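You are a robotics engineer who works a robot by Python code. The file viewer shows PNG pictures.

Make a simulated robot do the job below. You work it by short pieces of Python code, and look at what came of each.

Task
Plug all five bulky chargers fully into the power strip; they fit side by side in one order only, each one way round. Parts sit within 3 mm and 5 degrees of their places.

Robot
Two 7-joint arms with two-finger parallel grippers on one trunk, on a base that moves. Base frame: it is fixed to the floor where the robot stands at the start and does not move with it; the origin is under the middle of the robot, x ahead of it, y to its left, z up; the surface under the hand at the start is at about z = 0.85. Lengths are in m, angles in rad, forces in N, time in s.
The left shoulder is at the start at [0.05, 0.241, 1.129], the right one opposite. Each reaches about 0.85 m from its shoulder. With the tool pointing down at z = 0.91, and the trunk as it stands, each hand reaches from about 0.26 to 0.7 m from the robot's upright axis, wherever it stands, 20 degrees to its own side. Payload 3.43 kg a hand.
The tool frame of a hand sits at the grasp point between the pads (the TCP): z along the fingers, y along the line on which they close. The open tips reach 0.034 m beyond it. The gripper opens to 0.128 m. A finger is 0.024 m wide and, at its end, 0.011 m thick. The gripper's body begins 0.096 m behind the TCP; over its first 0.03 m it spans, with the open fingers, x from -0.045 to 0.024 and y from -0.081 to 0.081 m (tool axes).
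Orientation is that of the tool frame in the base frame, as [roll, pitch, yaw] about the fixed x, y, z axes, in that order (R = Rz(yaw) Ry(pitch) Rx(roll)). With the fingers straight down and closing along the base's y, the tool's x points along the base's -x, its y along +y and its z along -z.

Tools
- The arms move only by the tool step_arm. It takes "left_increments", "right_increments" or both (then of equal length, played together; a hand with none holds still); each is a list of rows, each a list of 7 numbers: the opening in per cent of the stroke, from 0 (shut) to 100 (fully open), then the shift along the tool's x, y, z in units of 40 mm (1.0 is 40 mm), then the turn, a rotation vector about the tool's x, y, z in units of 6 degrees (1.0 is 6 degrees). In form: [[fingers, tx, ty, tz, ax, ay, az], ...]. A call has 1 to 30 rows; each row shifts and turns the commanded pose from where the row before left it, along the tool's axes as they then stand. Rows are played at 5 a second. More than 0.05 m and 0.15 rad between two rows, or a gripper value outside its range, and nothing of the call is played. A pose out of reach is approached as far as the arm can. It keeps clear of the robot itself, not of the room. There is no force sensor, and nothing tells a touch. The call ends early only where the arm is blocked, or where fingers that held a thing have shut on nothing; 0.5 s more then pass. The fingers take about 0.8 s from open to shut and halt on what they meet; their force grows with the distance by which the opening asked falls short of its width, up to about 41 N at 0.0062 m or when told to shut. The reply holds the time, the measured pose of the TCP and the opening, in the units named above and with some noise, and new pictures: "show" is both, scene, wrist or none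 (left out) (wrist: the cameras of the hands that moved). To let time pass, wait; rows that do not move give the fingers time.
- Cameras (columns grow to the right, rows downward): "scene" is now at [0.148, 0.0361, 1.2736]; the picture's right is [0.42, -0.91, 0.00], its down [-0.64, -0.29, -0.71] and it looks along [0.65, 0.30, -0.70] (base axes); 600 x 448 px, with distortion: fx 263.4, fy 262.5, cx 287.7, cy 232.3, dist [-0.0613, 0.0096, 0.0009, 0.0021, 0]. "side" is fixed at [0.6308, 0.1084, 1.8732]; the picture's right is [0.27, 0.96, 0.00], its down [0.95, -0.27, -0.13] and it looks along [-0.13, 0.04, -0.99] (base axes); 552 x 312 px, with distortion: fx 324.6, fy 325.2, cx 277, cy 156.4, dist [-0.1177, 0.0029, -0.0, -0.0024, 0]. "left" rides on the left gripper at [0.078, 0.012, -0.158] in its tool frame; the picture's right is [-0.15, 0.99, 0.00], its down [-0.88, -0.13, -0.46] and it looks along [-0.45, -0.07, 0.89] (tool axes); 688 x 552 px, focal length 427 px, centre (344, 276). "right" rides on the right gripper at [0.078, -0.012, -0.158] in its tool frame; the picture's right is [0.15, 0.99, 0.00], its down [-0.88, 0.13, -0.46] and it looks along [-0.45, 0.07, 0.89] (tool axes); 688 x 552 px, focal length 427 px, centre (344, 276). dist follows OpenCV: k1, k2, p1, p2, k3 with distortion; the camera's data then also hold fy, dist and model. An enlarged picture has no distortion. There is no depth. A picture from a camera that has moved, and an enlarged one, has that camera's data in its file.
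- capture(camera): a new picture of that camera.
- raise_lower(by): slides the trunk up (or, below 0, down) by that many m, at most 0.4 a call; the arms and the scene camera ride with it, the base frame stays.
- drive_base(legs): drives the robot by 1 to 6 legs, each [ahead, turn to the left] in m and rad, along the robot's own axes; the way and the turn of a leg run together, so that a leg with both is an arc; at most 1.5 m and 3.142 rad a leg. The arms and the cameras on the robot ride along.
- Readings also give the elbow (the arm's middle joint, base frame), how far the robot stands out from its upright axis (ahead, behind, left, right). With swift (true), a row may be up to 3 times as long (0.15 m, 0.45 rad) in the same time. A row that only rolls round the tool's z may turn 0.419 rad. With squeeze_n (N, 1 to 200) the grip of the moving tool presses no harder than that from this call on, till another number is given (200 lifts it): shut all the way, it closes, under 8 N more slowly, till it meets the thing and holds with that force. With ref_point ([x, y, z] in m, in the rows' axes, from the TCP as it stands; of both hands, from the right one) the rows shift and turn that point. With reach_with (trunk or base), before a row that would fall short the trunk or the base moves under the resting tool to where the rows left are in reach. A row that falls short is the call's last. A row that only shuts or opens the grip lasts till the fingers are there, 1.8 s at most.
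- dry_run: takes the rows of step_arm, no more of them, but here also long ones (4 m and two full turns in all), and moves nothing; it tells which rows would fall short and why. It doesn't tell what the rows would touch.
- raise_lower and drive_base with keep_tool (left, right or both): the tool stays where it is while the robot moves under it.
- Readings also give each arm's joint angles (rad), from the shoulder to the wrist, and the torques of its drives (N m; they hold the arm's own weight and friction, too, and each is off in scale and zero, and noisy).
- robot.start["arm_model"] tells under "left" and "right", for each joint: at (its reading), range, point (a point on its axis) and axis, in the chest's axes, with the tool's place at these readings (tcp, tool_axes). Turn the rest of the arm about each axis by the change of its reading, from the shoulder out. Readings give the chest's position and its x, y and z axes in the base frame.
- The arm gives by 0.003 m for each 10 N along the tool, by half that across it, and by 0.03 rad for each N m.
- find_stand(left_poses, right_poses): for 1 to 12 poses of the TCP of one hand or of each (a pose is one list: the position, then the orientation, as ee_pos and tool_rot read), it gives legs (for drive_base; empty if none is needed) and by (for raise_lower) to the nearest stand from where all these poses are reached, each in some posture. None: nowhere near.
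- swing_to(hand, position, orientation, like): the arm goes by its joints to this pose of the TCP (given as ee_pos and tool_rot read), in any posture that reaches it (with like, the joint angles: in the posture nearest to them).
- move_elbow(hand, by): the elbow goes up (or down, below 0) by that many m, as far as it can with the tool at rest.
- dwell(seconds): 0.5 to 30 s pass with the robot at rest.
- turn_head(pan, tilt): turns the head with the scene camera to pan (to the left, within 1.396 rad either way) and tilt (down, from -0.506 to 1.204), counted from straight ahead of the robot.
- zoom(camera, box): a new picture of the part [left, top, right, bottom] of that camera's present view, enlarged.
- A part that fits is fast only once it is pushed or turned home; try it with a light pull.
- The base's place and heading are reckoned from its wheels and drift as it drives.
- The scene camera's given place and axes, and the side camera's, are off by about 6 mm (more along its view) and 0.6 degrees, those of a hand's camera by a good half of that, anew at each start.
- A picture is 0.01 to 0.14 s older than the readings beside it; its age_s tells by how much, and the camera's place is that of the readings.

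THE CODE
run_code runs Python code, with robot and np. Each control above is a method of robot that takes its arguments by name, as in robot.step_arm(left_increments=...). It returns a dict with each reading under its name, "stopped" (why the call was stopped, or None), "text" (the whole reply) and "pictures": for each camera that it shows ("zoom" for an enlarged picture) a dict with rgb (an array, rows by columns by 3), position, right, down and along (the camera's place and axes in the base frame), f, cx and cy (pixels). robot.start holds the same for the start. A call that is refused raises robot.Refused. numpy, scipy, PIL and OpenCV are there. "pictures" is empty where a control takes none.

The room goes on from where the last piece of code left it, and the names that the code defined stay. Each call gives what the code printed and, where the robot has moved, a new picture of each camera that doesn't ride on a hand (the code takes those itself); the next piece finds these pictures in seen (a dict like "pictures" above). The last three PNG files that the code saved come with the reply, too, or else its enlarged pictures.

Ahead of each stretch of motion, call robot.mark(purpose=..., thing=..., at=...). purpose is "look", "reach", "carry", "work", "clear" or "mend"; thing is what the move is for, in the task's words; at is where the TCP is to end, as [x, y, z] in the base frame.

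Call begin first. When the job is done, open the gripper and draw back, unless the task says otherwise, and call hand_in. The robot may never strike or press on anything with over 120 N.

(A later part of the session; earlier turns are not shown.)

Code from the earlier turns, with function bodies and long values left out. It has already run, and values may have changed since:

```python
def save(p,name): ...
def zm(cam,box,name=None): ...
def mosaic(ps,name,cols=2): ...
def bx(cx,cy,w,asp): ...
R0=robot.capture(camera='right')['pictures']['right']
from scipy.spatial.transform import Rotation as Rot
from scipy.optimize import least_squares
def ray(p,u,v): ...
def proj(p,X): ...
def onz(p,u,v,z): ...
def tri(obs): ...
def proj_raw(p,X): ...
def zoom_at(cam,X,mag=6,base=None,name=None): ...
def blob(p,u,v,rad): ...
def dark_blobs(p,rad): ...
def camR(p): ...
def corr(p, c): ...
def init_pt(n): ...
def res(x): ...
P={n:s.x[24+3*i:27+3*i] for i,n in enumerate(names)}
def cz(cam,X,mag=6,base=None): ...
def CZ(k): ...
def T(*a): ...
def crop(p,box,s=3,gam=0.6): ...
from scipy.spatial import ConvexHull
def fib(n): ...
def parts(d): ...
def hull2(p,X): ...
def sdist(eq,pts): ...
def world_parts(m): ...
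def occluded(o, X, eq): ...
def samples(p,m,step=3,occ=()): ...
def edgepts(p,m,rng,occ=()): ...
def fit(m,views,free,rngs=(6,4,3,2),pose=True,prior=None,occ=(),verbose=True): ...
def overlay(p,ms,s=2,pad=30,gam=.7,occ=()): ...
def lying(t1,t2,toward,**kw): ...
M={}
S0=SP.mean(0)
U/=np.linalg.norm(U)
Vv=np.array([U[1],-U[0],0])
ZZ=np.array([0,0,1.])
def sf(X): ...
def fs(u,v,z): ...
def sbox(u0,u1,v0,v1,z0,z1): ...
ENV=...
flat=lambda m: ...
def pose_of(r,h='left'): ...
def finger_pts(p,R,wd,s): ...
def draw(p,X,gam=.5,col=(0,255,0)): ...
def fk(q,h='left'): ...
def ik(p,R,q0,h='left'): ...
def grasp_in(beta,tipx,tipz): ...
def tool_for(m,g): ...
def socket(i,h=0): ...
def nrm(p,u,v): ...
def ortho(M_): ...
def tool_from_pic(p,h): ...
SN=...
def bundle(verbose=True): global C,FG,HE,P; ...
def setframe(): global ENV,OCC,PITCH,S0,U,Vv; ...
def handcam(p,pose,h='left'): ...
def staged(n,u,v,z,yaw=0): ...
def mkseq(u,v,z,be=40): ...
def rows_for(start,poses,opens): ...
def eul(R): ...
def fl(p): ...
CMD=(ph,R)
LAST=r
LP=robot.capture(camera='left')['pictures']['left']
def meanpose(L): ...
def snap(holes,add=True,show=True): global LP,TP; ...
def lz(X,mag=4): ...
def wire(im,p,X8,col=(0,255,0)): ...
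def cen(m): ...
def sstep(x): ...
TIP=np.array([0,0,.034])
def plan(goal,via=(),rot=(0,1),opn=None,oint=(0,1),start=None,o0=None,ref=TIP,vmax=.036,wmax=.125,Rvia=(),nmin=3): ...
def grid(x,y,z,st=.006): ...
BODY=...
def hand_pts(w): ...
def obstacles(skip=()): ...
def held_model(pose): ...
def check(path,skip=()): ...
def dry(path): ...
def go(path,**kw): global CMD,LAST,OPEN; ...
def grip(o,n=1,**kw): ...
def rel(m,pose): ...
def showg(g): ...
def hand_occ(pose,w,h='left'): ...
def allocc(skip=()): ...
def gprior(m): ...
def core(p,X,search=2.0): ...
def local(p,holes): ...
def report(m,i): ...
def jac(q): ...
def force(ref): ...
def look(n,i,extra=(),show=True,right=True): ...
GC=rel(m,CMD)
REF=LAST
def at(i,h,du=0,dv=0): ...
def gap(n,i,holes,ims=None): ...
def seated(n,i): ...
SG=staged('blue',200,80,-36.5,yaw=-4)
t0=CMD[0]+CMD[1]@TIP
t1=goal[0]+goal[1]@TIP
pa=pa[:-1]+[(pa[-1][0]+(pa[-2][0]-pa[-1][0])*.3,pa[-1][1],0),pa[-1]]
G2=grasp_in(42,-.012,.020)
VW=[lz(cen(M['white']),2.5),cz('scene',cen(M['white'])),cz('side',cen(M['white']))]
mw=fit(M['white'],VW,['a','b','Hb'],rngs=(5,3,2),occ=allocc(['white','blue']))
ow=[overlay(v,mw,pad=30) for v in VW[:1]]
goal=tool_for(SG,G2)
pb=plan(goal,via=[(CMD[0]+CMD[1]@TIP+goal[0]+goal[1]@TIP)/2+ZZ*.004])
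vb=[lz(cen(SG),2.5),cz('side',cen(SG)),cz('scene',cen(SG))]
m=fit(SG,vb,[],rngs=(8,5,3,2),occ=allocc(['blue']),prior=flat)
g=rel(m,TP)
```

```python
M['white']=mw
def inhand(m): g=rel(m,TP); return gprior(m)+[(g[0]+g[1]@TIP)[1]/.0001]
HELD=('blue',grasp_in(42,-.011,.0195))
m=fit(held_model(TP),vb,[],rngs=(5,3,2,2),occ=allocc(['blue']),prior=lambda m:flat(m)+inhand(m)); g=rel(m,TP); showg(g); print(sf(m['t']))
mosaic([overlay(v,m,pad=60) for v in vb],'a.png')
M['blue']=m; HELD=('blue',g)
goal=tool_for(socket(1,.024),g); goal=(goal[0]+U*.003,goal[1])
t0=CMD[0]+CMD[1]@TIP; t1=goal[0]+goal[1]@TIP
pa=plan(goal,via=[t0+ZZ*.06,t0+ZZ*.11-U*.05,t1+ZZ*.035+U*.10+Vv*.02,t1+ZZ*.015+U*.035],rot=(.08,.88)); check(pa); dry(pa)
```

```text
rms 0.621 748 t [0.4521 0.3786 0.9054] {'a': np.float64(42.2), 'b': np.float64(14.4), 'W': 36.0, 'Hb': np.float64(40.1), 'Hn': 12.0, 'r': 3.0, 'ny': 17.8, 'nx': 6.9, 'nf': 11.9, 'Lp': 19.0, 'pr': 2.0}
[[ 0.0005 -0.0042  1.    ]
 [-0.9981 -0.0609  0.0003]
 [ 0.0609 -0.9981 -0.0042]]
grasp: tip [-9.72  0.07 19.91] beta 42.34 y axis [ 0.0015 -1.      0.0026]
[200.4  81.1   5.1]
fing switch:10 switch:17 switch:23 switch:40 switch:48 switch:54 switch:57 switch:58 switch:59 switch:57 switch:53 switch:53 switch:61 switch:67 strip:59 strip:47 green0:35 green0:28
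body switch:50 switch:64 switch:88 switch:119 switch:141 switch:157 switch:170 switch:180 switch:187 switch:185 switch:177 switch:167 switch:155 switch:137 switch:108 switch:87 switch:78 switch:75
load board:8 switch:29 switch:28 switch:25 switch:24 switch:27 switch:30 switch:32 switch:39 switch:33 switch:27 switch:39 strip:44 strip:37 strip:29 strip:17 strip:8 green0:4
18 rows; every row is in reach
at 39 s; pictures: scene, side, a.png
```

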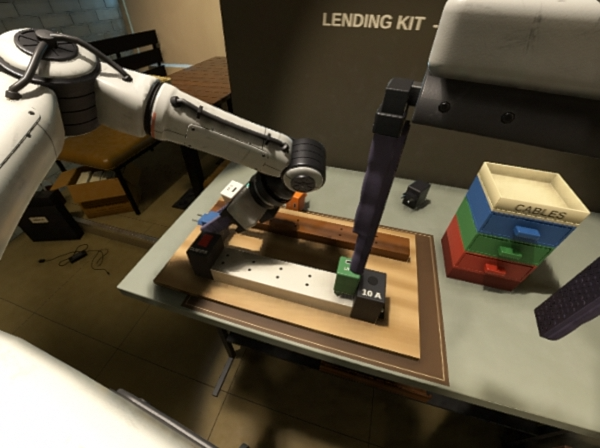

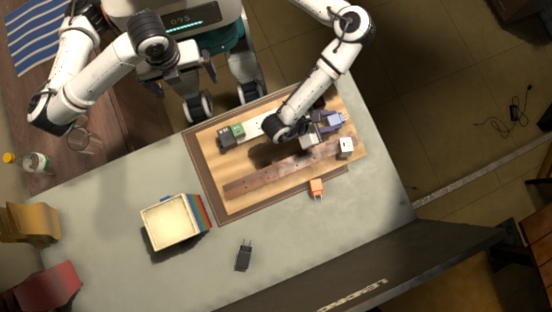

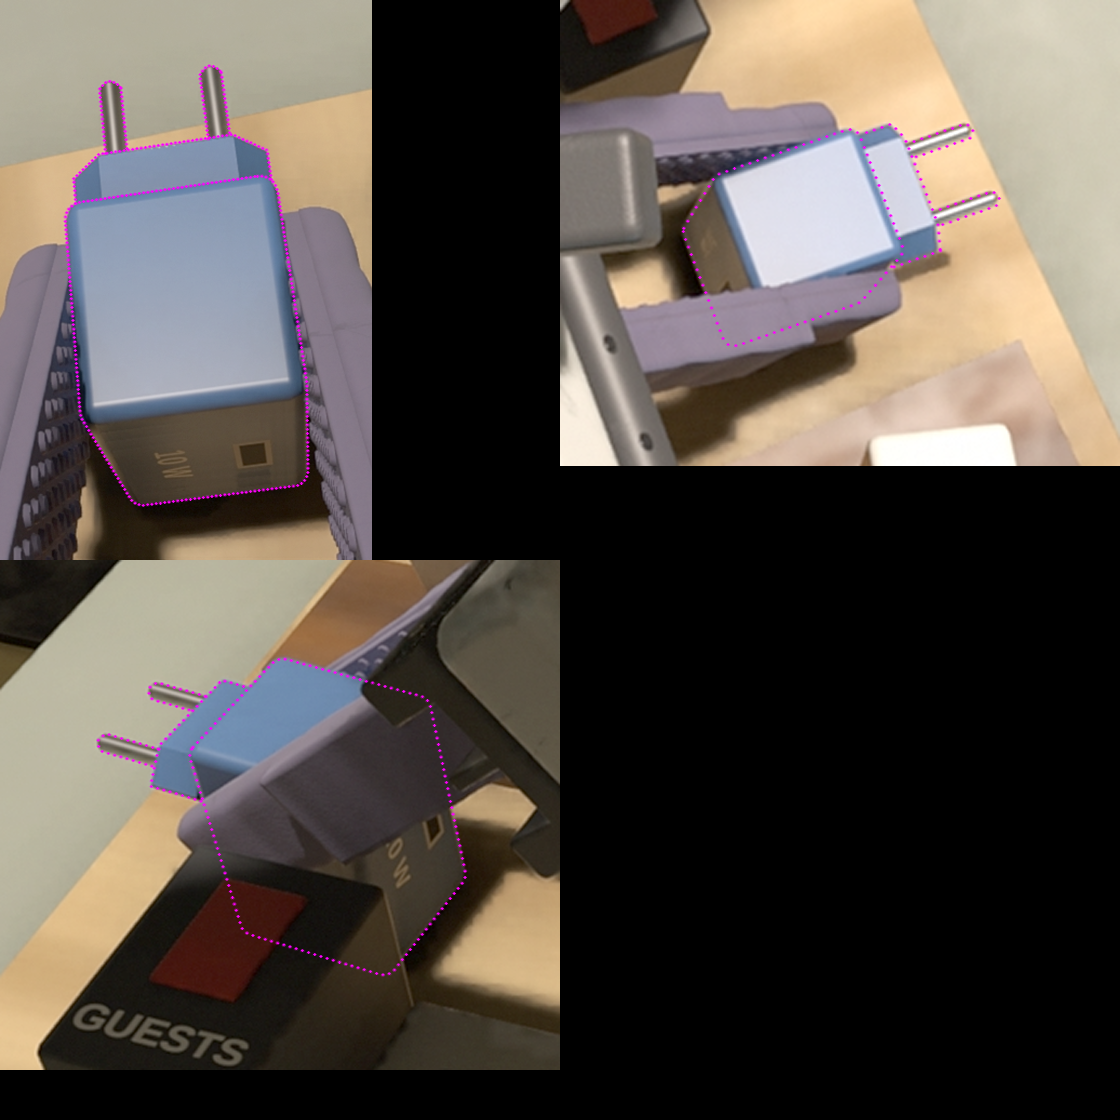

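```python
def snap(holes,add=False,show=True):
    global LP,TP
    LP=robot.capture(camera='left')['pictures']['left']
    pri=[(*pose_of(LAST),.0012,.002),(*tool_from_pic(LP,'left'),.0012,.002)]
    TP=meanpose(pri); obs=[]
    for n in holes:
        q=handcam(zoom_at('left',P[n],6,LP),TP); c=core(q,P[n],1.3)
        if c is None: continue
        if show: print(n,np.round(c[1],1),round(c[2],2),end='; ')
        if c[2]>.45: obs.append(('left',n,nrm(q,*c[0]),1.0))
    def f(x):
        p,R=TP[0]+x[:3],Rot.from_rotvec(x[3:]).as_matrix()@TP[1]; r=[x[:3]/.001,x[3:]/.0015]
        for c,n,o,sg in obs:
            d=(R@HE['left'][1]).T@(P[n]-p-R@HE['left'][0]); r.append((d[:2]/d[2]-o[:2])*o[2]/sg)
        return np.concatenate(r)
    s=least_squares(lambda y:f(y*1e-3),np.zeros(6)); x=s.x*1e-3
    print('pose corr',np.round(s.x,2),'chi2',round(2*s.cost,1),'n',len(obs))
    TP=(TP[0]+x[:3],Rot.from_rotvec(x[3:]).as_matrix()@TP[1])
    if add and obs: SN.append(dict(h='left',pri=pri,w=LAST['left_gripper_width'],obs=obs))
def soft(pa): return pa[:-1]+[(pa[-1][0]+(pa[-2][0]-pa[-1][0])*.3,pa[-1][1],pa[-1][2]),pa[-1]]
def hover(n,i,extra):
    global GC,HELD,REF,mh
    a,b=f's{2*i}',f's{2*i+1}'; nx=[f's{2*i+2}',f's{2*i+3}'] if i<4 else []
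    snap([a,b]+nx+extra)
    m=held_model(TP); report(m,i)
    vs=[local(lz(m['t']-ZZ*.01,4.5),[a,b]),local(cz('scene',m['t']),[a]),cz('side',m['t']+ZZ*.02),local(handcam(zoom_at('right',m['t'],5,R0),SN[1]['pose'],'right'),[a])]
    oc=allocc([n])
    m=fit(m,vs,[],rngs=(4,3,2,2),occ=oc,prior=gprior,verbose=False); report(m,i); showg(rel(m,TP))
    GC=rel(m,CMD); HELD=(n,rel(m,TP)); REF=LAST; mh=m
    mosaic([overlay(v,m,gam=.6,pad=90) for v in vs],'a.png',2)
robot.mark(purpose='carry',thing='blue charger',at=fl(tool_for(socket(1),g)[0]))
go(soft(pa))
hover('blue',1,['r0','r1','r2','r3'])
```

```text
t 43.4 stopped None err mm [ 0.3 -0.9  0.4] mrad [ 4.  -0.2  0.2] w 0.0351 q [1.862, 1.161, -1.852, 2.112, 2.096, -0.88, -0.681] tq [9.85, -1.99, 6.59, -1.84, 0.3, 0.72, -0.05] chest [0.0011, 0.0007, 1.1288]
s2 [-12.4  -6.6] 0.85; s3 [-12.4  -6.2] 0.85; s4 [-14.5  -9.1] 0.85; s5 [-14.3  -8.7] 0.85; r0 [-11.2  -1.9] 0.84; r1 [-11.5  -1.5] 0.82; r2 [-12.6  -2.5] 0.85; r3 [-13.1  -1.9] 0.85; pose corr [ 1.04 -0.2   0.64  0.44  0.79  2.1 ] chi2 4.1 n 8
in socket frame: nose [ 2.06 -1.13 25.68] tips [ 2.15 -1.15  6.68] deg [-0.08 -0.28  0.06]
   s2 [ 0.  -0.1] 0.85 20.1
   s3 [-0.1 -0. ] 0.85 20.2
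   s2 [0.4 0.2] 0.85 8.3
   s2 [-0.1 -0.2] 0.85 11.6
in socket frame: nose [ 2.19 -1.12 25.72] tips [ 2.25 -1.22  6.72] deg [-0.3  -0.16 -0.23]
grasp: tip [-9.9  -0.07 19.85] beta 42.21 y axis [ 0.0065 -1.     -0.0013]
at 43 s; pictures: scene, side, a.png
```

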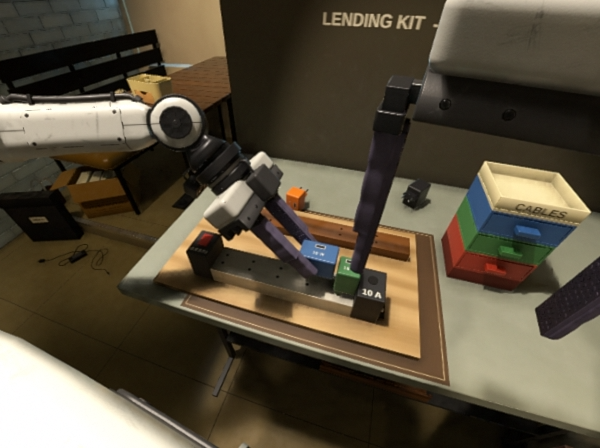

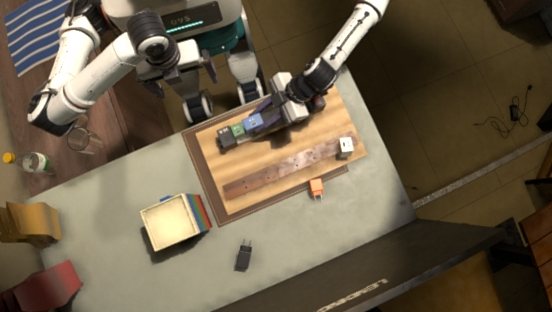

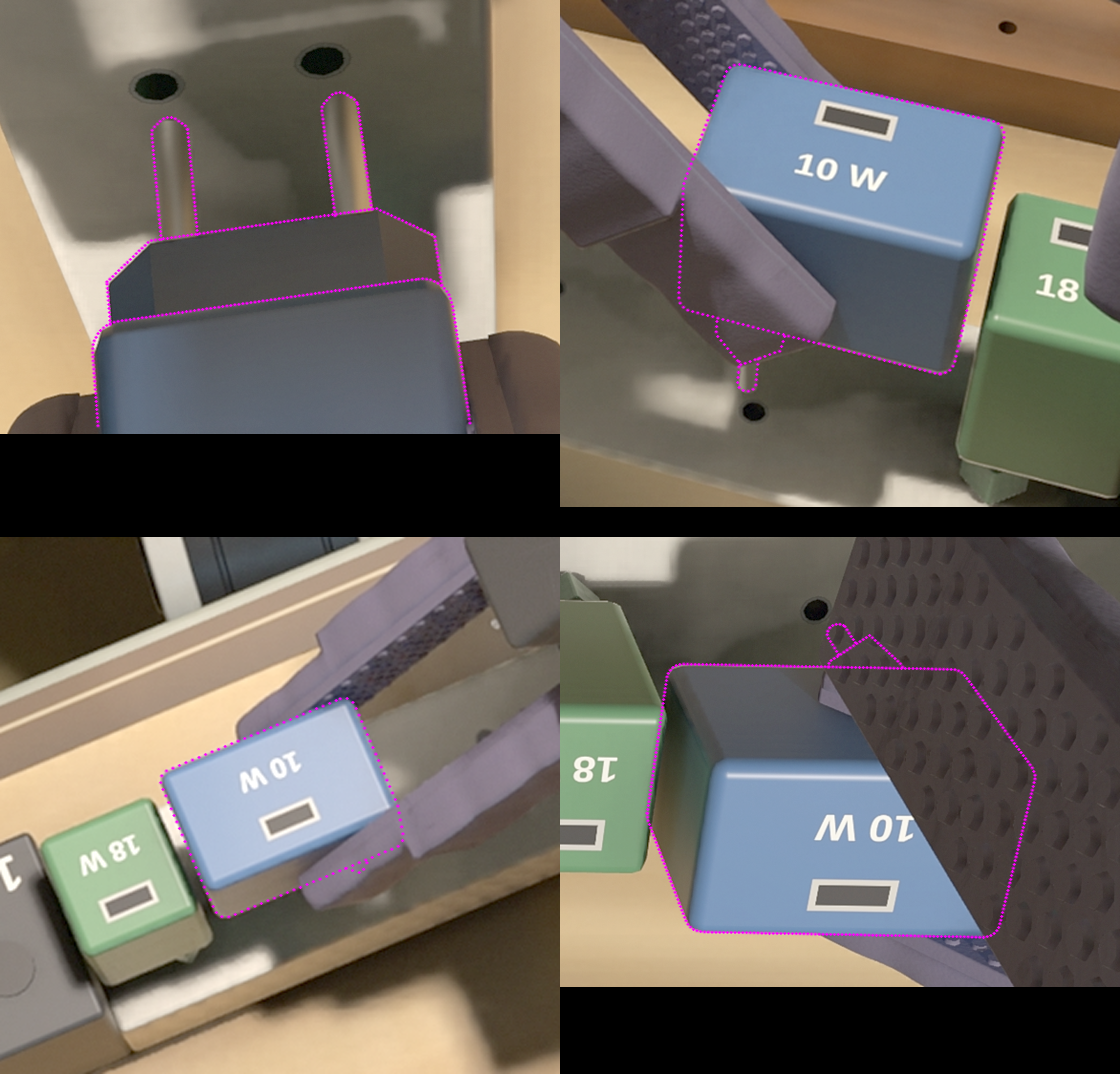

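```python
robot.mark(purpose='work',thing='blue charger into the power strip',at=fl(tool_for(socket(1),GC)[0]))
go([at(1,23.5,.3),at(1,21),at(1,18),at(1,15),at(1,12)]); force(REF)
ims=[]; gap('blue',1,['s4','s5','r0','r1','r2','r3'],ims); mosaic(ims,'a.png')
```

```text
t 44.7 stopped None err mm [ 0.6 -0.4  1.9] mrad [-3.1 -1.9 -2.9] w 0.0351 q [1.826, 1.161, -1.861, 2.11, 2.084, -0.848, -0.698] tq [8.64, -1.06, 6.05, -1.09, 0.1, 0.61, -0.05] chest [0.0008, 0.0007, 1.1288]
force by hand (u,v,z) [-0.5  0.1 -2.1]
pose corr [ 1.34 -0.5   0.11  0.59  0.31  0.36] chi2 2.4 n 6
in socket frame: nose [ 0.53 -0.24 13.02] tips [ 0.41 -0.23 -5.98] deg [ 0.03  0.35 -0.22]
in socket frame: nose [-0.02 -0.3  12.71] tips [-0.08 -0.25 -6.29] deg [ 0.17  0.2  -0.08]
at 45 s; pictures: scene, side, a.png
```

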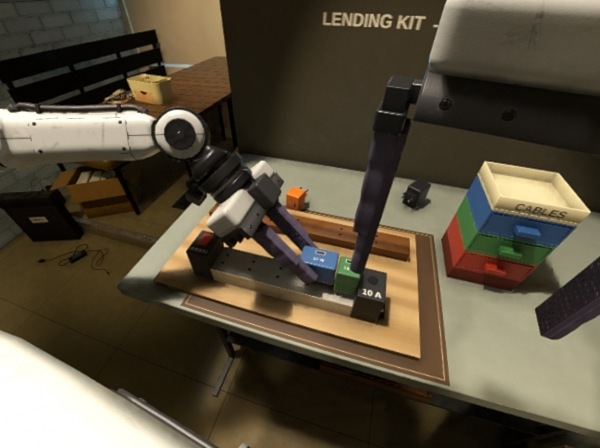

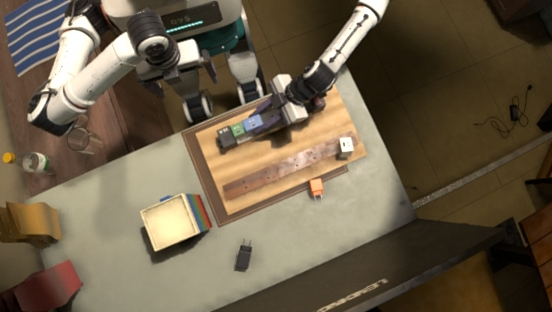

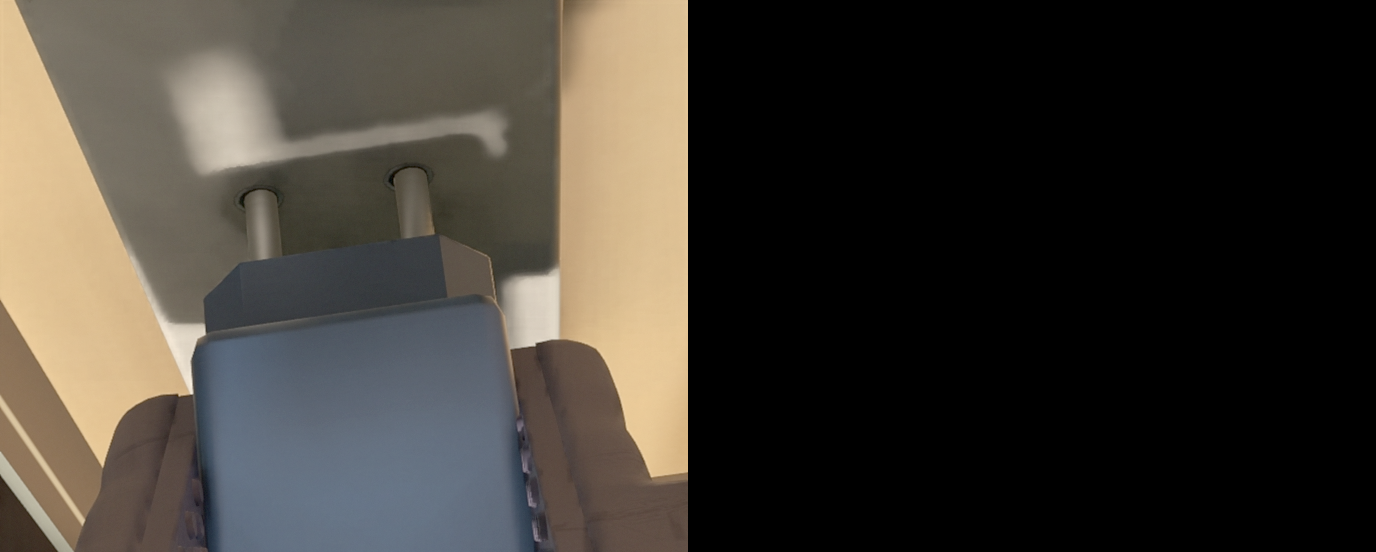

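```python
def home(n,i,holes,du=0,dv=0):
    ims=[]
    go([at(i,h,du+k,dv) for h,k in((8.5,0),(5,0),(1.5,0),(-2,-.3),(-5,-.6),(-7.5,-.9))]); force(REF); m=gap(n,i,holes,ims)
    if abs(m['t'][2]-S0[2])<.0007:
        go([at(i,-3,du-.3,dv),at(i,0,du,dv),at(i,1.2,du,dv)]); force(REF); gap(n,i,holes,ims)
    mosaic(ims,'a.png')
home('blue',1,['s4','s5','r0','r1','r2','r3'],-.3,-.3)
```

```text
t 46.2 stopped None err mm [0.7 1.6 7.3] mrad [-5.6 -5.4 -2.1] w 0.0351 q [1.791, 1.161, -1.869, 2.114, 2.058, -0.817, -0.709] tq [4.42, -3.01, 1.31, -0.36, -0.65, -0.52, -0.02] chest [-0.0009, 0.0016, 1.1297]
force by hand (u,v,z) [ -4.8   0.2 -16.1]
pose corr [ 0.35 -0.61  1.05  0.57  0.28  2.16] chi2 4.5 n 6
in socket frame: nose [ 0.66 -0.13 -0.03] tips [  0.49  -0.21 -19.03] deg [-0.22  0.53 -0.06]
in socket frame: nose [-0.   -0.22 -0.62] tips [ -0.    -0.23 -19.62] deg [-0.05 -0.01 -0.02]
t 46.8 stopped None err mm [ 0.9  0.6 -1.4] mrad [-2.5 -6.4 -1.7] w 0.0351 q [1.792, 1.164, -1.866, 2.119, 2.053, -0.82, -0.702] tq [9.68, -1.63, 6.75, 0.16, 0.59, 0.29, 0.09] chest [0.0004, 0.0005, 1.1275]
force by hand (u,v,z) [ 1.1 -3.2  1.4]
pose corr [ 0.73 -0.68  1.09  0.23  0.61  1.73] chi2 4.1 n 6
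in socket frame: nose [ 0.58 -0.14 -0.11] tips [  0.47  -0.21 -19.11] deg [-0.23  0.36 -0.07]
in socket frame: nose [-0.02 -0.24 -0.6 ] tips [ -0.01  -0.26 -19.6 ] deg [-0.06 -0.01 -0.02]
at 47 s; pictures: scene, side, a.png
```

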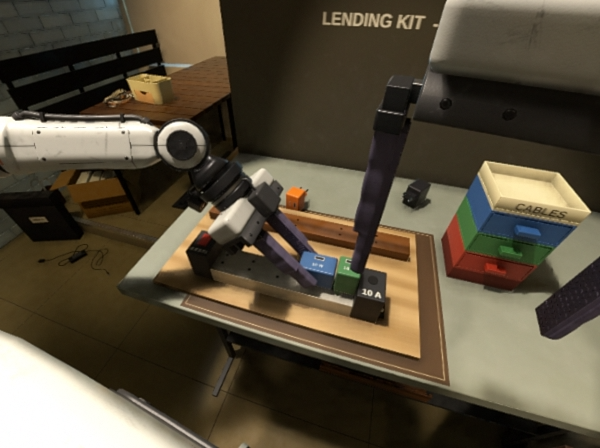

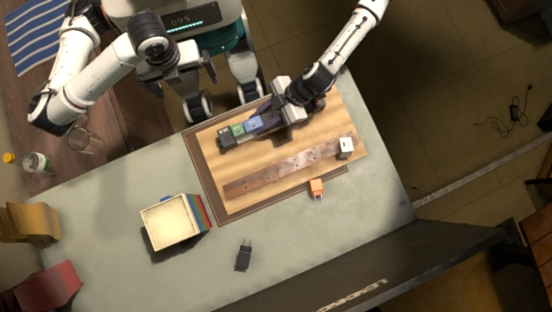

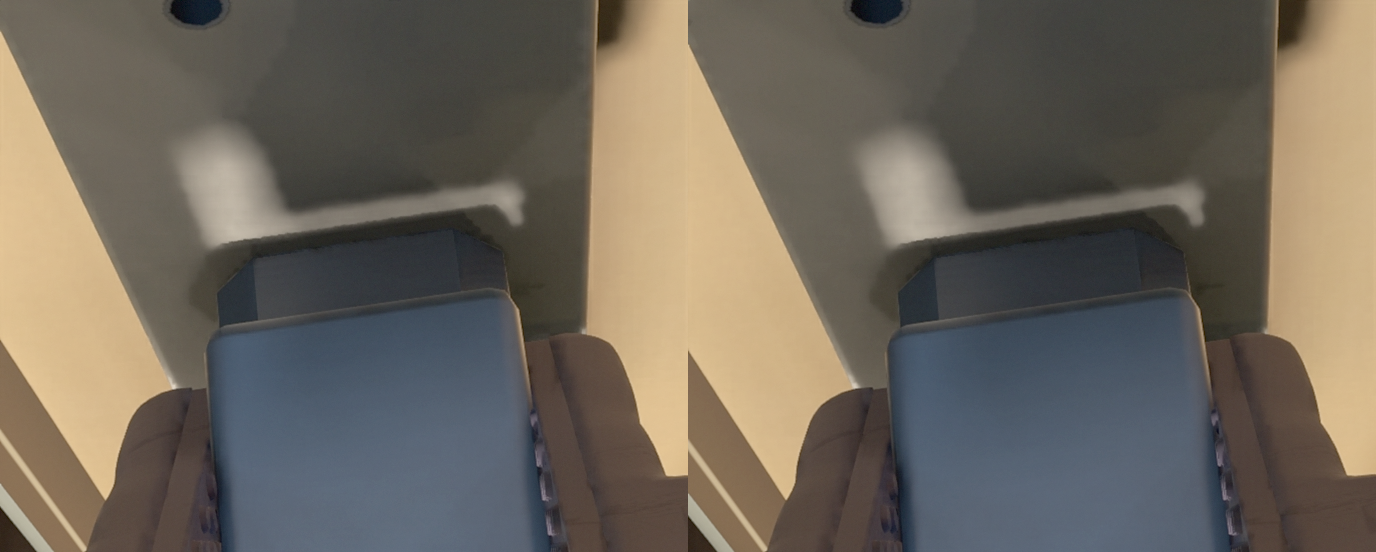

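```python
seated('blue',1); HELD=None
GK=grasp_in(136,-.018,.047); fin=tool_for(M['black'],GK)
t0=CMD[0]+CMD[1]@TIP; t1=fin[0]+fin[1]@TIP; zb=-CMD[1][:,2]; zf=fin[1][:,2]
pa=soft(plan(fin,via=[t0+zb*.05+ZZ*.02,t0+zb*.07+ZZ*.06+Vv*.03,t1-zf*.16,t1-zf*.07],rot=(.12,.68),opn=.058,o0=.054))
check(pa); dry(pa)
```

```text
fing blue0:8 blue0:9 blue0:25 blue0:41 blue0:46 blue0:51 green0:59 fuse:70 fuse:74 fuse:86 rail:95 drawers:80 drawers:61 drawers:43 drawers:26 drawers:19 black1:9 black1:9 black1:9 black1:9
body switch:58 switch:80 switch:111 switch:129 switch:135 switch:136 switch:135 blue0:130 green0:121 blue0:104 blue0:89 blue0:86 drawers:84 drawers:67 drawers:50 drawers:34 drawers:20 drawers:11 drawers:9 drawers:8
20 rows; every row is in reach
at 47 s; pictures: scene, side
```

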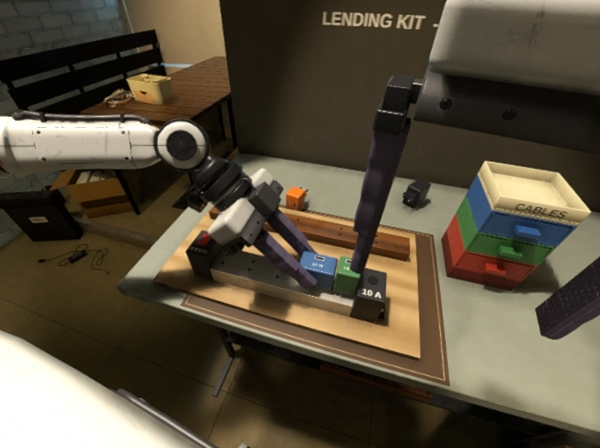

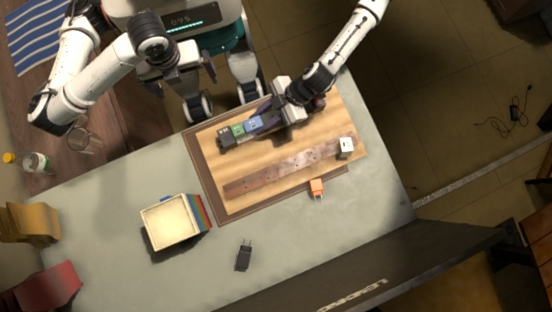

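```python
a=cz('side',fs(-330,220,30),3); b=cz('scene',fs(-330,200,30),2.8)
ims=[]
for v in(a,b):
    im=crop(v,[0,0,700,700],1,.8); wire(im['rgb'],v,sbox(-440,-275,115,275,-50,95)); ims.append(im)
mosaic(ims,'a.png')
```

```text
at 47 s; pictures: a.png
```

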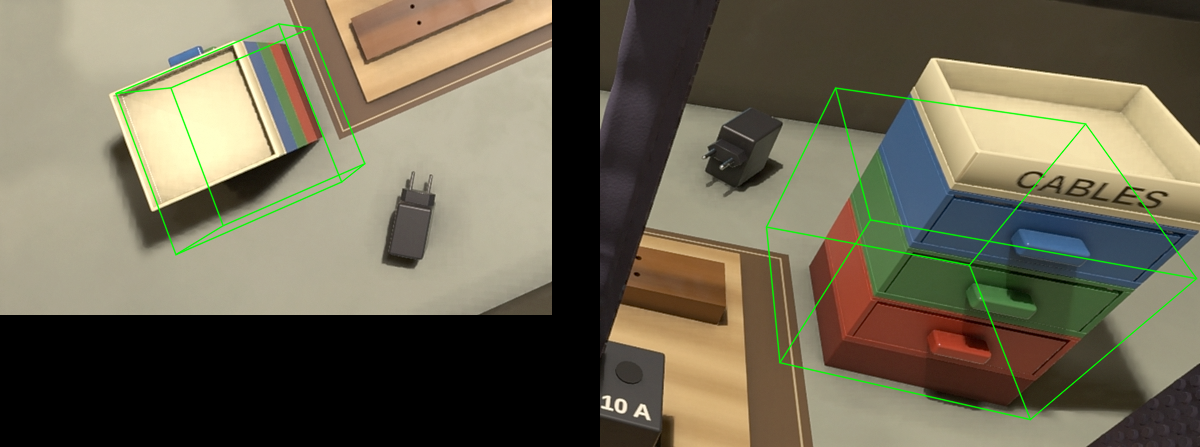

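```python
d1=sf(T((a,279,155),(b,333,58))); d2=sf(T((a,235,42),(b,378,151))); print(d1,d2,sf(onz(a,321,140,.85)),sf(onz(b,225,364,.85)))
DR=sbox(-440,max(d1[0],d2[0])+2,min(d1[1],d2[1])-20,max(d1[1],d2[1])+2,-50,max(d1[2],d2[2])+2)
def obstacles(skip=()):
    O=dict(ENV); O['table']=sbox(-900,290,-100,470,-90,-50); O['wall']=sbox(-900,290,470,500,-50,600); O['drawers']=DR
    for n,m in M.items():
        if n not in skip:
            for i,X in enumerate(world_parts(m)): O[f'{n}{i}']=X
    return {k:np.unique(np.round(ConvexHull(X).equations,6),axis=0) for k,X in O.items() if k not in skip}
check(pa)
e=obstacles()['drawers']; cl=min(((BODY@R.T+p)@e[:,:3].T+e[:,3]).max(1).min() for p,R,o in pa); print(cl)
if cl>.02:
    robot.mark(purpose='clear',thing='blue charger',at=fl(CMD[0]))
    grip(.054)
    robot.mark(purpose='reach',thing='black charger',at=fl(fin[0]))
    go(pa)
    snap([])
    vk=[lz(cen(M['black']),2.2),cz('side',cen(M['black']))]
    mosaic([overlay(v,M['black'],pad=100) for v in vk],'a.png')
```

```text
[ 0.6636 -0.1043  1.0496] [0.4 0.4]
[ 0.557  -0.1182  1.0492] [0.4 0.4]
[-305.9  228.5  149.4] [-305.9  121.   149. ] [-309.4  232.5  -50.2] [-307.6  124.1  -50.2]
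fing blue0:8 blue0:9 blue0:25 blue0:41 blue0:46 blue0:51 green0:59 fuse:70 fuse:74 fuse:86 rail:95 rail:86 rail:74 black1:59 black1:35 black0:19 black1:9 black1:9 black1:9 black1:9
body switch:58 switch:80 switch:111 switch:129 switch:135 switch:136 switch:135 blue0:130 green0:121 blue0:104 blue0:89 blue0:86 green0:87 fuse:76 drawers:79 drawers:63 drawers:49 rail:38 rail:34 rail:33
0.03676931144215628
t 47.7 stopped None err mm [0.5 0.1 0.9] mrad [-2.5 -6.4 -1.7] w 0.054 q [1.796, 1.164, -1.862, 2.119, 2.054, -0.824, -0.698] tq [9.92, -1.62, 6.47, -1.3, 0.32, 0.57, -0.06] chest [0.0, 0.0006, 1.1278]
t 52.2 stopped None err mm [ 0.6 -0.5  1.1] mrad [-2.9  0.7 -5.4] w 0.0571 q [1.506, -0.072, -1.798, 0.52, 1.587, -0.607, 0.208] tq [18.63, 0.31, 3.39, -1.25, -0.2, 0.9, -0.01] chest [0.0002, -0.0009, 1.1299]
pose corr [0. 0. 0. 0. 0. 0.] chi2 0.0 n 0
at 52 s; pictures: scene, side, a.png
```

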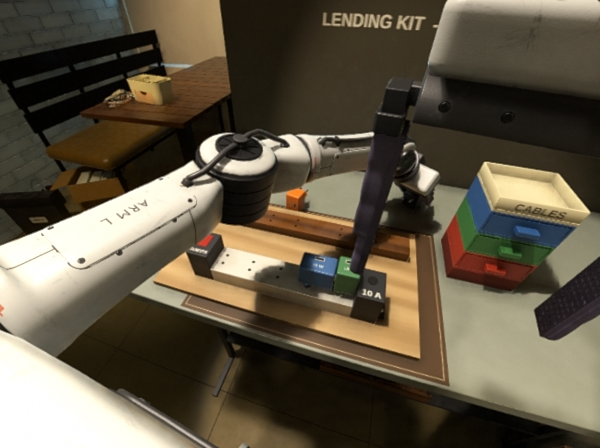

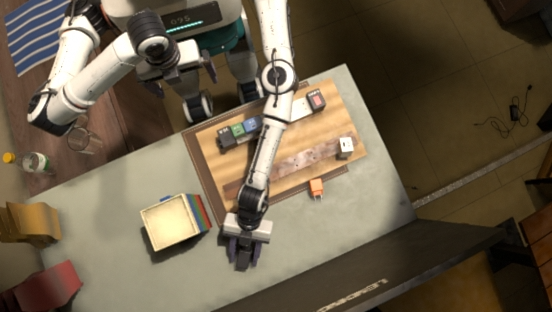

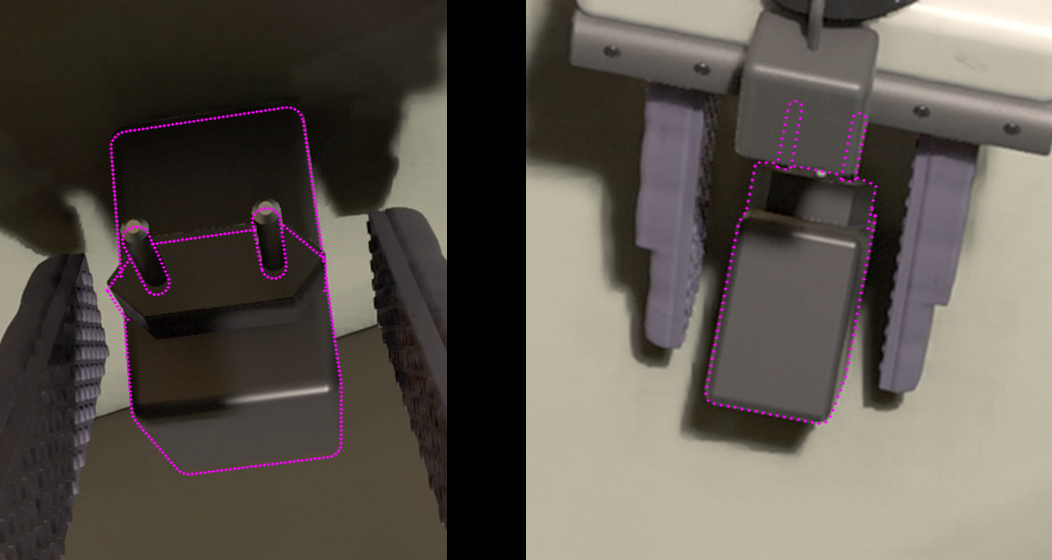

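```python
grip(0)
snap([])
vk=[lz(cen(M['black']),2.2),cz('side',cen(M['black']))]
m0=dict(M['black']); m0['t']=m0['t']-ZZ*.001
m=fit(m0,vk,[],rngs=(8,5,3,2),prior=flat,occ=allocc(['black'])); g=rel(m,TP); showg(g)
mosaic([overlay(v,m,pad=60,gam=.5) for v in vk],'a.png')
M['black']=m; HELD=('black',g)
SG=staged('black',202,82,-36.7,yaw=-3); goal=tool_for(SG,g)
t0=CMD[0]+CMD[1]@TIP; t1=goal[0]+goal[1]@TIP
pa=soft(plan(goal,via=[t0+ZZ*.06-Vv*.02+U*.02,t0+ZZ*.12-Vv*.13+U*.13,t1+ZZ*.10-U*.07,t1+ZZ*.04-U*.005],rot=(.1,.85)))
check(pa)
G3=grasp_in(42,-.015,.022)
pb=plan(tool_for(SG,G3),start=goal,o0=.05); dry(pa+pb)
```

```text
t 53.3 stopped None err mm [ 0.6 -0.2  1.3] mrad [-1.9  1.3  3.4] w 0.0354 q [1.508, -0.07, -1.801, 0.525, 1.576, -0.607, 0.227] tq [18.44, -0.42, 3.73, -2.18, -0.23, 0.85, -0.01] chest [0.0002, -0.0009, 1.1299]
pose corr [0. 0. 0. 0. 0. 0.] chi2 0.0 n 0
rms 0.659 460 t [ 0.7453 -0.0132  0.8875] {'a': np.float64(36.6), 'b': np.float64(19.9), 'W': 36.0, 'Hb': np.float64(52.4), 'Hn': 12.0, 'r': 3.0, 'ny': 17.8, 'nx': 6.9, 'nf': 11.9, 'Lp': 19.0, 'pr': 2.0}
[[-0.0003 -0.0017  1.    ]
 [-0.4535 -0.8913 -0.0016]
 [ 0.8913 -0.4535 -0.0005]]
grasp: tip [-15.8   -0.37  48.61] beta 136.04 y axis [-0.0063 -0.9999 -0.0146]
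fing table:20 table:40 table:62 board:70 rail:76 rail:69 rail:77 rail:82 rail:86 rail:88 orange0:86 switch:79 switch:63 switch:45 switch:33 switch:25 switch:17 rail:17 board:14 board:12
body drawers:40 drawers:50 drawers:68 fuse:88 fuse:86 fuse:90 switch:96 switch:95 switch:99 switch:101 switch:102 switch:100 switch:96 switch:95 white0:97 switch:81 switch:77 switch:69 switch:67 switch:67
load table:8 table:28 table:50 board:56 board:68 rail:57 rail:64 rail:70 rail:74 rail:76 rail:77 rail:75 switch:65 switch:54 white0:40 rail:33 rail:27 board:7 board:2 board:-0
36 rows; every row is in reach
at 53 s; pictures: scene, side, a.png
```

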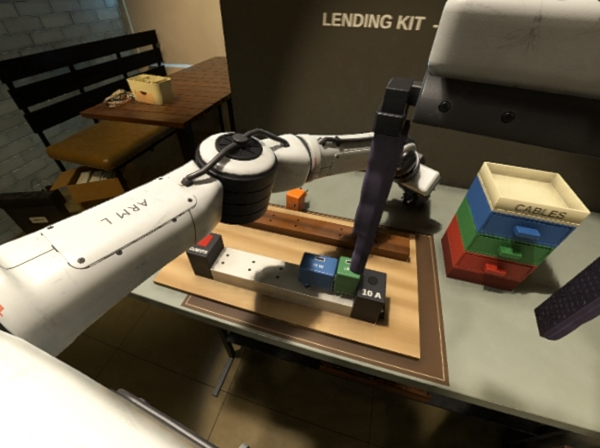

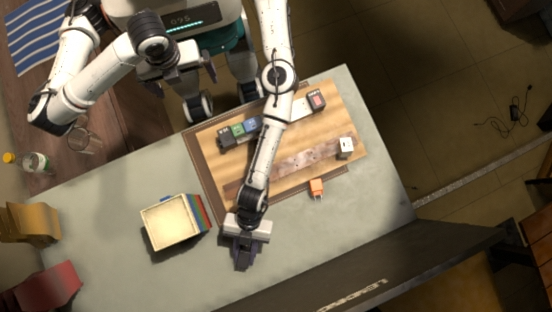

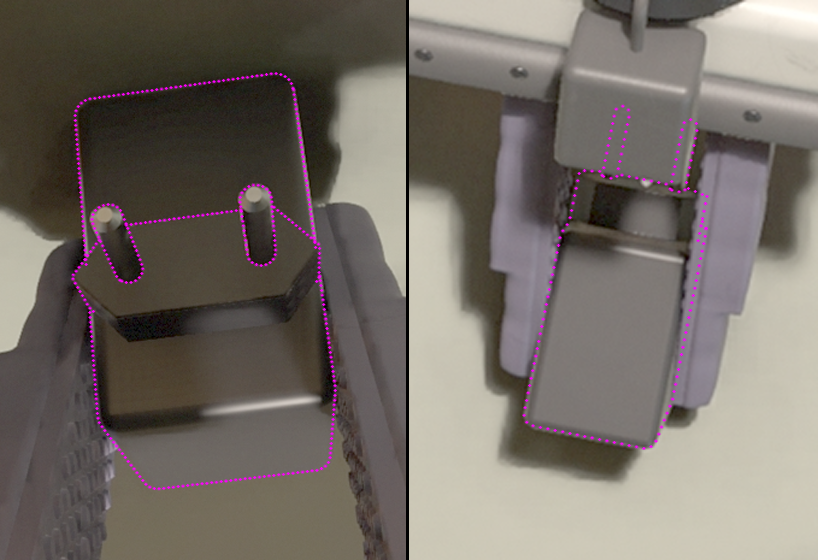

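```python
g=grasp_in(136,-.0158,.0486); HELD=('black',g); goal=tool_for(SG,g); t1=goal[0]+goal[1]@TIP
pa=soft(plan(goal,via=[t0+ZZ*.06-Vv*.02+U*.02,t0+ZZ*.12-Vv*.13+U*.13,t1+ZZ*.10-U*.07,t1+ZZ*.04-U*.005],rot=(.1,.85)))
robot.mark(purpose='carry',thing='black charger',at=fl(goal[0]))
go(pa)
snap(['r8'])
m=held_model(TP)
vb=[lz(cen(m),2.2),cz('side',cen(m)),cz('scene',cen(m))]
m=fit(m,vb,[],rngs=(6,4,3,2),occ=allocc(['black']),prior=gprior); showg(rel(m,TP)); print(sf(m['t']),'bottom',sf(m['t'])[2]-m['d']['a']*1000)
mosaic([overlay(v,m,pad=60,gam=.5) for v in vb],'a.png')
```

```text
t 57.8 stopped None err mm [0.8 0.  0.7] mrad [ 2.  -1.7 -1.1] w 0.0354 q [1.52, 1.319, -1.691, 1.426, 2.4, -1.321, -1.569] tq [9.49, 0.55, 6.94, -0.38, 0.79, 0.19, -0.03] chest [0.0007, -0.0008, 1.1304]
r8 [ -5.4 -16.3] 0.82; pose corr [ 0.27 -0.42  1.11 -0.01 -0.16 -0.06] chi2 1.5 n 1
rms 0.644 724 t [0.4543 0.3802 0.9022] {'a': np.float64(36.6), 'b': np.float64(19.9), 'W': 36.0, 'Hb': np.float64(52.4), 'Hn': 12.0, 'r': 3.0, 'ny': 17.8, 'nx': 6.9, 'nf': 11.9, 'Lp': 19.0, 'pr': 2.0}
[[-0.0065 -0.0041  1.    ]
 [-0.9974 -0.0718 -0.0067]
 [ 0.0718 -0.9974 -0.0036]]
grasp: tip [-15.48   0.09  48.59] beta 136.07 y axis [-0.0037 -1.     -0.0039]
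[201.6  83.6   2. ] bottom -34.62307742899743
at 58 s; pictures: scene, side, a.png
```

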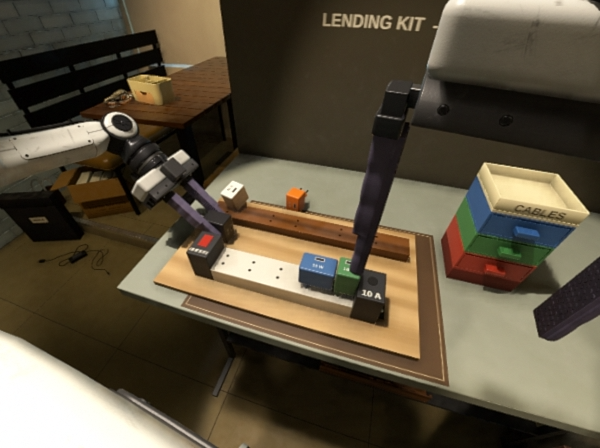

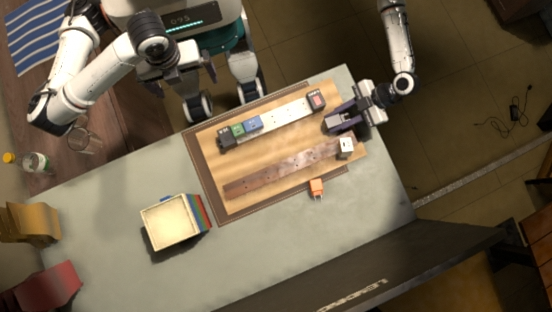

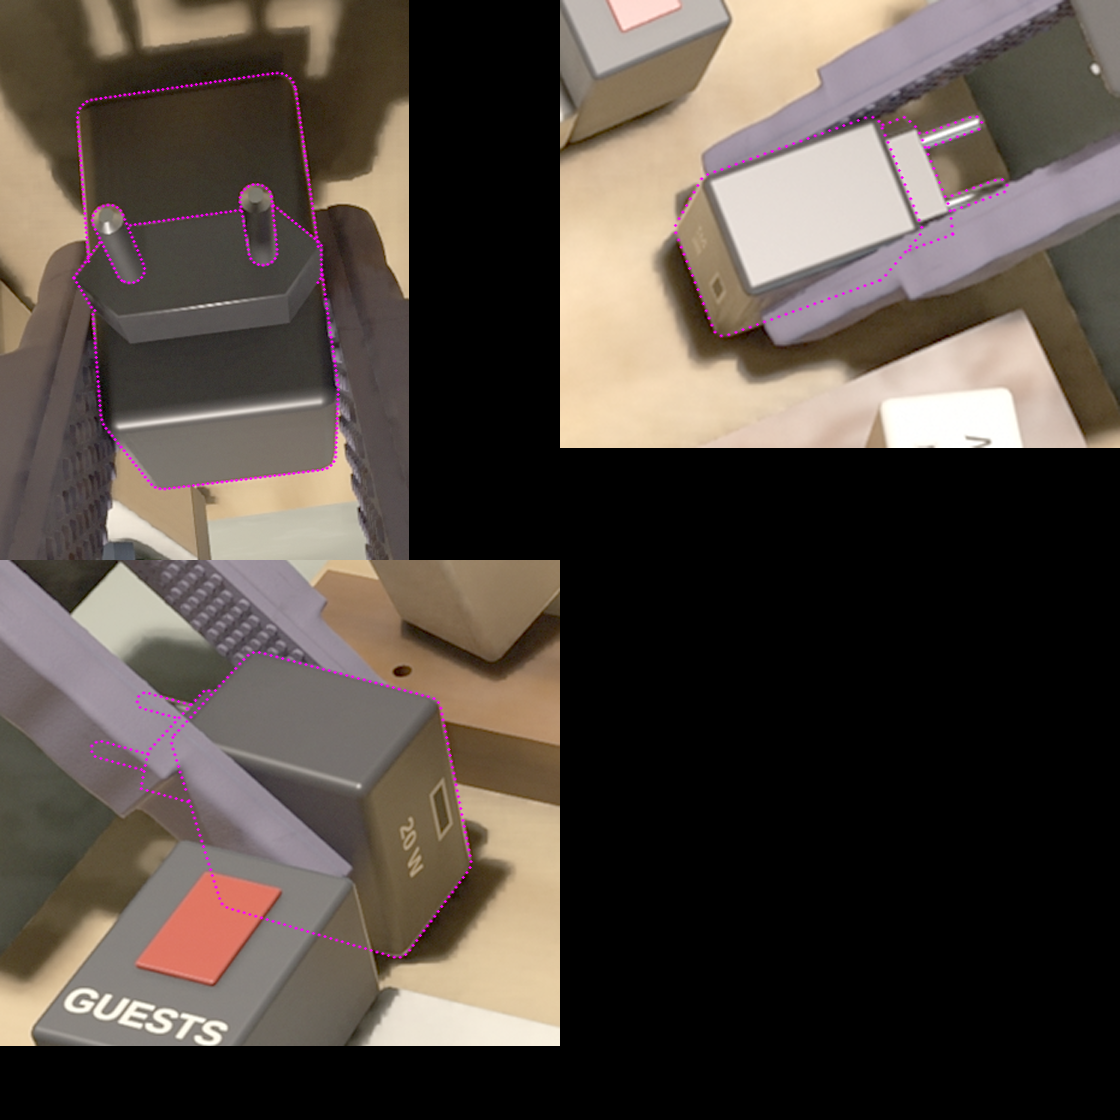

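```python
print({k:v for k,v in LAST.items() if k.startswith('right')})
print({k:v for k,v in REF.items() if k.startswith('right')})
go([(CMD[0]-ZZ*.0018,CMD[1],0)])
SG['t']=np.array([*m['t'][:2],SG['t'][2]])-Vv*.001; M['black']=SG; HELD=None
G3=grasp_in(42,-.017,.0215); goal=tool_for(SG,G3)
robot.mark(purpose='reach',thing='black charger',at=fl(goal[0]))
pb=plan(goal,via=[(CMD[0]+CMD[1]@TIP+goal[0]+goal[1]@TIP)/2+ZZ*.004],o0=.05); check(pb); dry(pb)
```

```text
{'right_ee_pos': [0.303, -0.0282, 1.1264], 'right_tool_rot': [-3.14, 0.0, -3.141], 'right_gripper_width': 0.1281, 'right_joint angles': [1.913, 0.251, -1.131, 1.826, -1.082, 1.958, -1.395], 'right_joint torques': [8.28, 0.67, 4.29, -2.32, 0.06, 0.07, -0.05], 'right_elbow': [0.3327, -0.3012, 1.241]}
{'right_ee_pos': [0.3036, -0.0279, 1.1277], 'right_tool_rot': [-3.14, 0.0, -3.141], 'right_gripper_width': 0.1281, 'right_joint angles': [1.918, 0.25, -1.129, 1.82, -1.079, 1.962, -1.395], 'right_joint torques': [8.21, 0.51, 4.14, -2.12, 0.02, 0.04, -0.05], 'right_elbow': [0.3323, -0.2993, 1.2388]}
t 58.2 stopped None err mm [ 0.3 -0.8  0.7] mrad [-2.  -2.  -2.1] w 0.0354 q [1.515, 1.318, -1.691, 1.421, 2.403, -1.319, -1.576] tq [9.05, 0.01, 6.35, -0.75, 0.6, 0.07, -0.06] chest [0.0006, -0.0008, 1.1304]
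fing black1:5 black1:5 black1:6 black0:7 black0:7 black0:7 black0:7 black0:7 black0:7 black0:7 black0:7 black0:7 black0:7 switch:7 switch:7 switch:7
body black1:59 black1:61 switch:66 switch:69 switch:69 switch:76 white0:79 white0:78 switch:76 switch:67 switch:57 switch:51 switch:46 switch:40 strip:37 strip:33
16 rows; every row is in reach
at 58 s; pictures: scene, side
```

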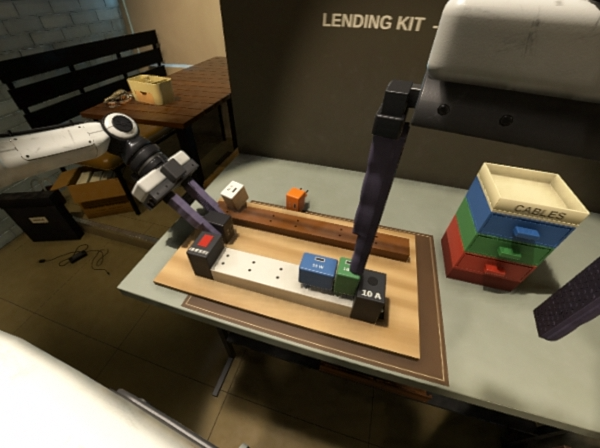

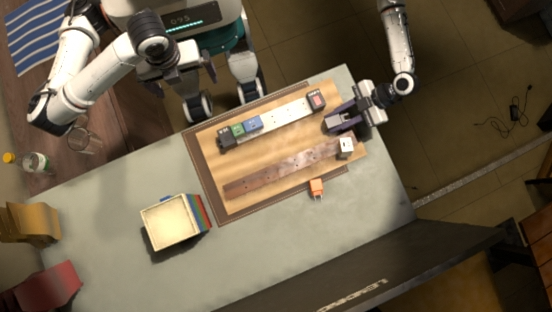

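```python
grip(.050); go(pb); grip(0)
snap(['r8'])
HELD=('black',grasp_in(42,-.0152,.0212))
vb=[lz(cen(SG),2.2),cz('side',cen(SG)),cz('scene',cen(SG))]
m=fit(held_model(TP),vb,[],rngs=(7,4,3,2),occ=allocc(['black']),prior=lambda m:flat(m)+inhand(m)); g=rel(m,TP); showg(g); print(sf(m['t']))
mosaic([overlay(v,m,pad=60,gam=.5) for v in vb],'a.png')
M['black']=m; HELD=('black',g)
goal=tool_for(socket(2,.023),g); goal=(goal[0]+U*.003-Vv*.0007,goal[1])
t0=CMD[0]+CMD[1]@TIP; t1=goal[0]+goal[1]@TIP
pa=soft(plan(goal,via=[t0+ZZ*.06,t0+ZZ*.11-U*.05,t1+ZZ*.045+U*.07+Vv*.03,t1+ZZ*.018+U*.03],rot=(.08,.88))); check(pa); dry(pa)
```

```text
t 59.0 stopped None err mm [ 1.5 -0.3  0.6] mrad [-2.  -2.  -2.1] w 0.0503 q [1.511, 1.316, -1.691, 1.421, 2.405, -1.319, -1.578] tq [9.58, 0.99, 6.49, -0.51, 0.67, 0.12, -0.02] chest [0.0007, -0.0008, 1.1303]
t 62.5 stopped None err mm [1.1 0.3 0.6] mrad [ 0.3 -1.   1.9] w 0.0503 q [1.817, 0.543, -2.115, 1.691, 1.405, -1.908, -0.422] tq [13.72, -0.84, 5.19, -1.89, -0.52, -0.79, 0.06] chest [0.0001, -0.0002, 1.1292]
t 63.6 stopped None err mm [0.9 0.4 0.7] mrad [ 0.4 -1.7  2.1] w 0.0354 q [1.817, 0.543, -2.117, 1.691, 1.403, -1.909, -0.421] tq [13.62, -0.33, 4.9, -1.82, -0.38, -0.69, -0.02] chest [0.0, -0.0002, 1.1292]
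r8 [-9.1  8.6] 0.85; pose corr [ 0.71  0.51  0.4   0.05 -0.08  0.02] chi2 0.9 n 1
rms 0.681 718 t [0.4551 0.3806 0.8999] {'a': np.float64(36.6), 'b': np.float64(19.9), 'W': 36.0, 'Hb': np.float64(52.4), 'Hn': 12.0, 'r': 3.0, 'ny': 17.8, 'nx': 6.9, 'nf': 11.9, 'Lp': 19.0, 'pr': 2.0}
[[ 0.0004 -0.0028  1.    ]
 [-0.9971 -0.0766  0.0002]
 [ 0.0766 -0.9971 -0.0028]]
grasp: tip [-15.34   0.22  20.93] beta 42.09 y axis [ 0.0025 -1.     -0.0028]
[202.   84.3  -0.4]
fing switch:13 switch:15 switch:21 switch:29 switch:39 switch:46 switch:51 switch:55 switch:57 switch:58 switch:56 switch:53 switch:49 switch:53 switch:57 blue0:47 blue0:24 blue0:19 blue0:17
body strip:42 switch:55 switch:82 switch:108 switch:131 blue0:147 blue0:161 blue0:172 blue0:183 switch:186 switch:181 switch:173 switch:162 switch:149 switch:121 switch:92 switch:80 switch:77 switch:76
load board:8 rail:27 switch:31 switch:29 switch:28 switch:29 switch:33 switch:36 switch:38 switch:36 switch:32 switch:26 switch:29 switch:42 strip:35 strip:20 strip:8 strip:5 strip:4
19 rows; every row is in reach
at 64 s; pictures: scene, side, a.png
```

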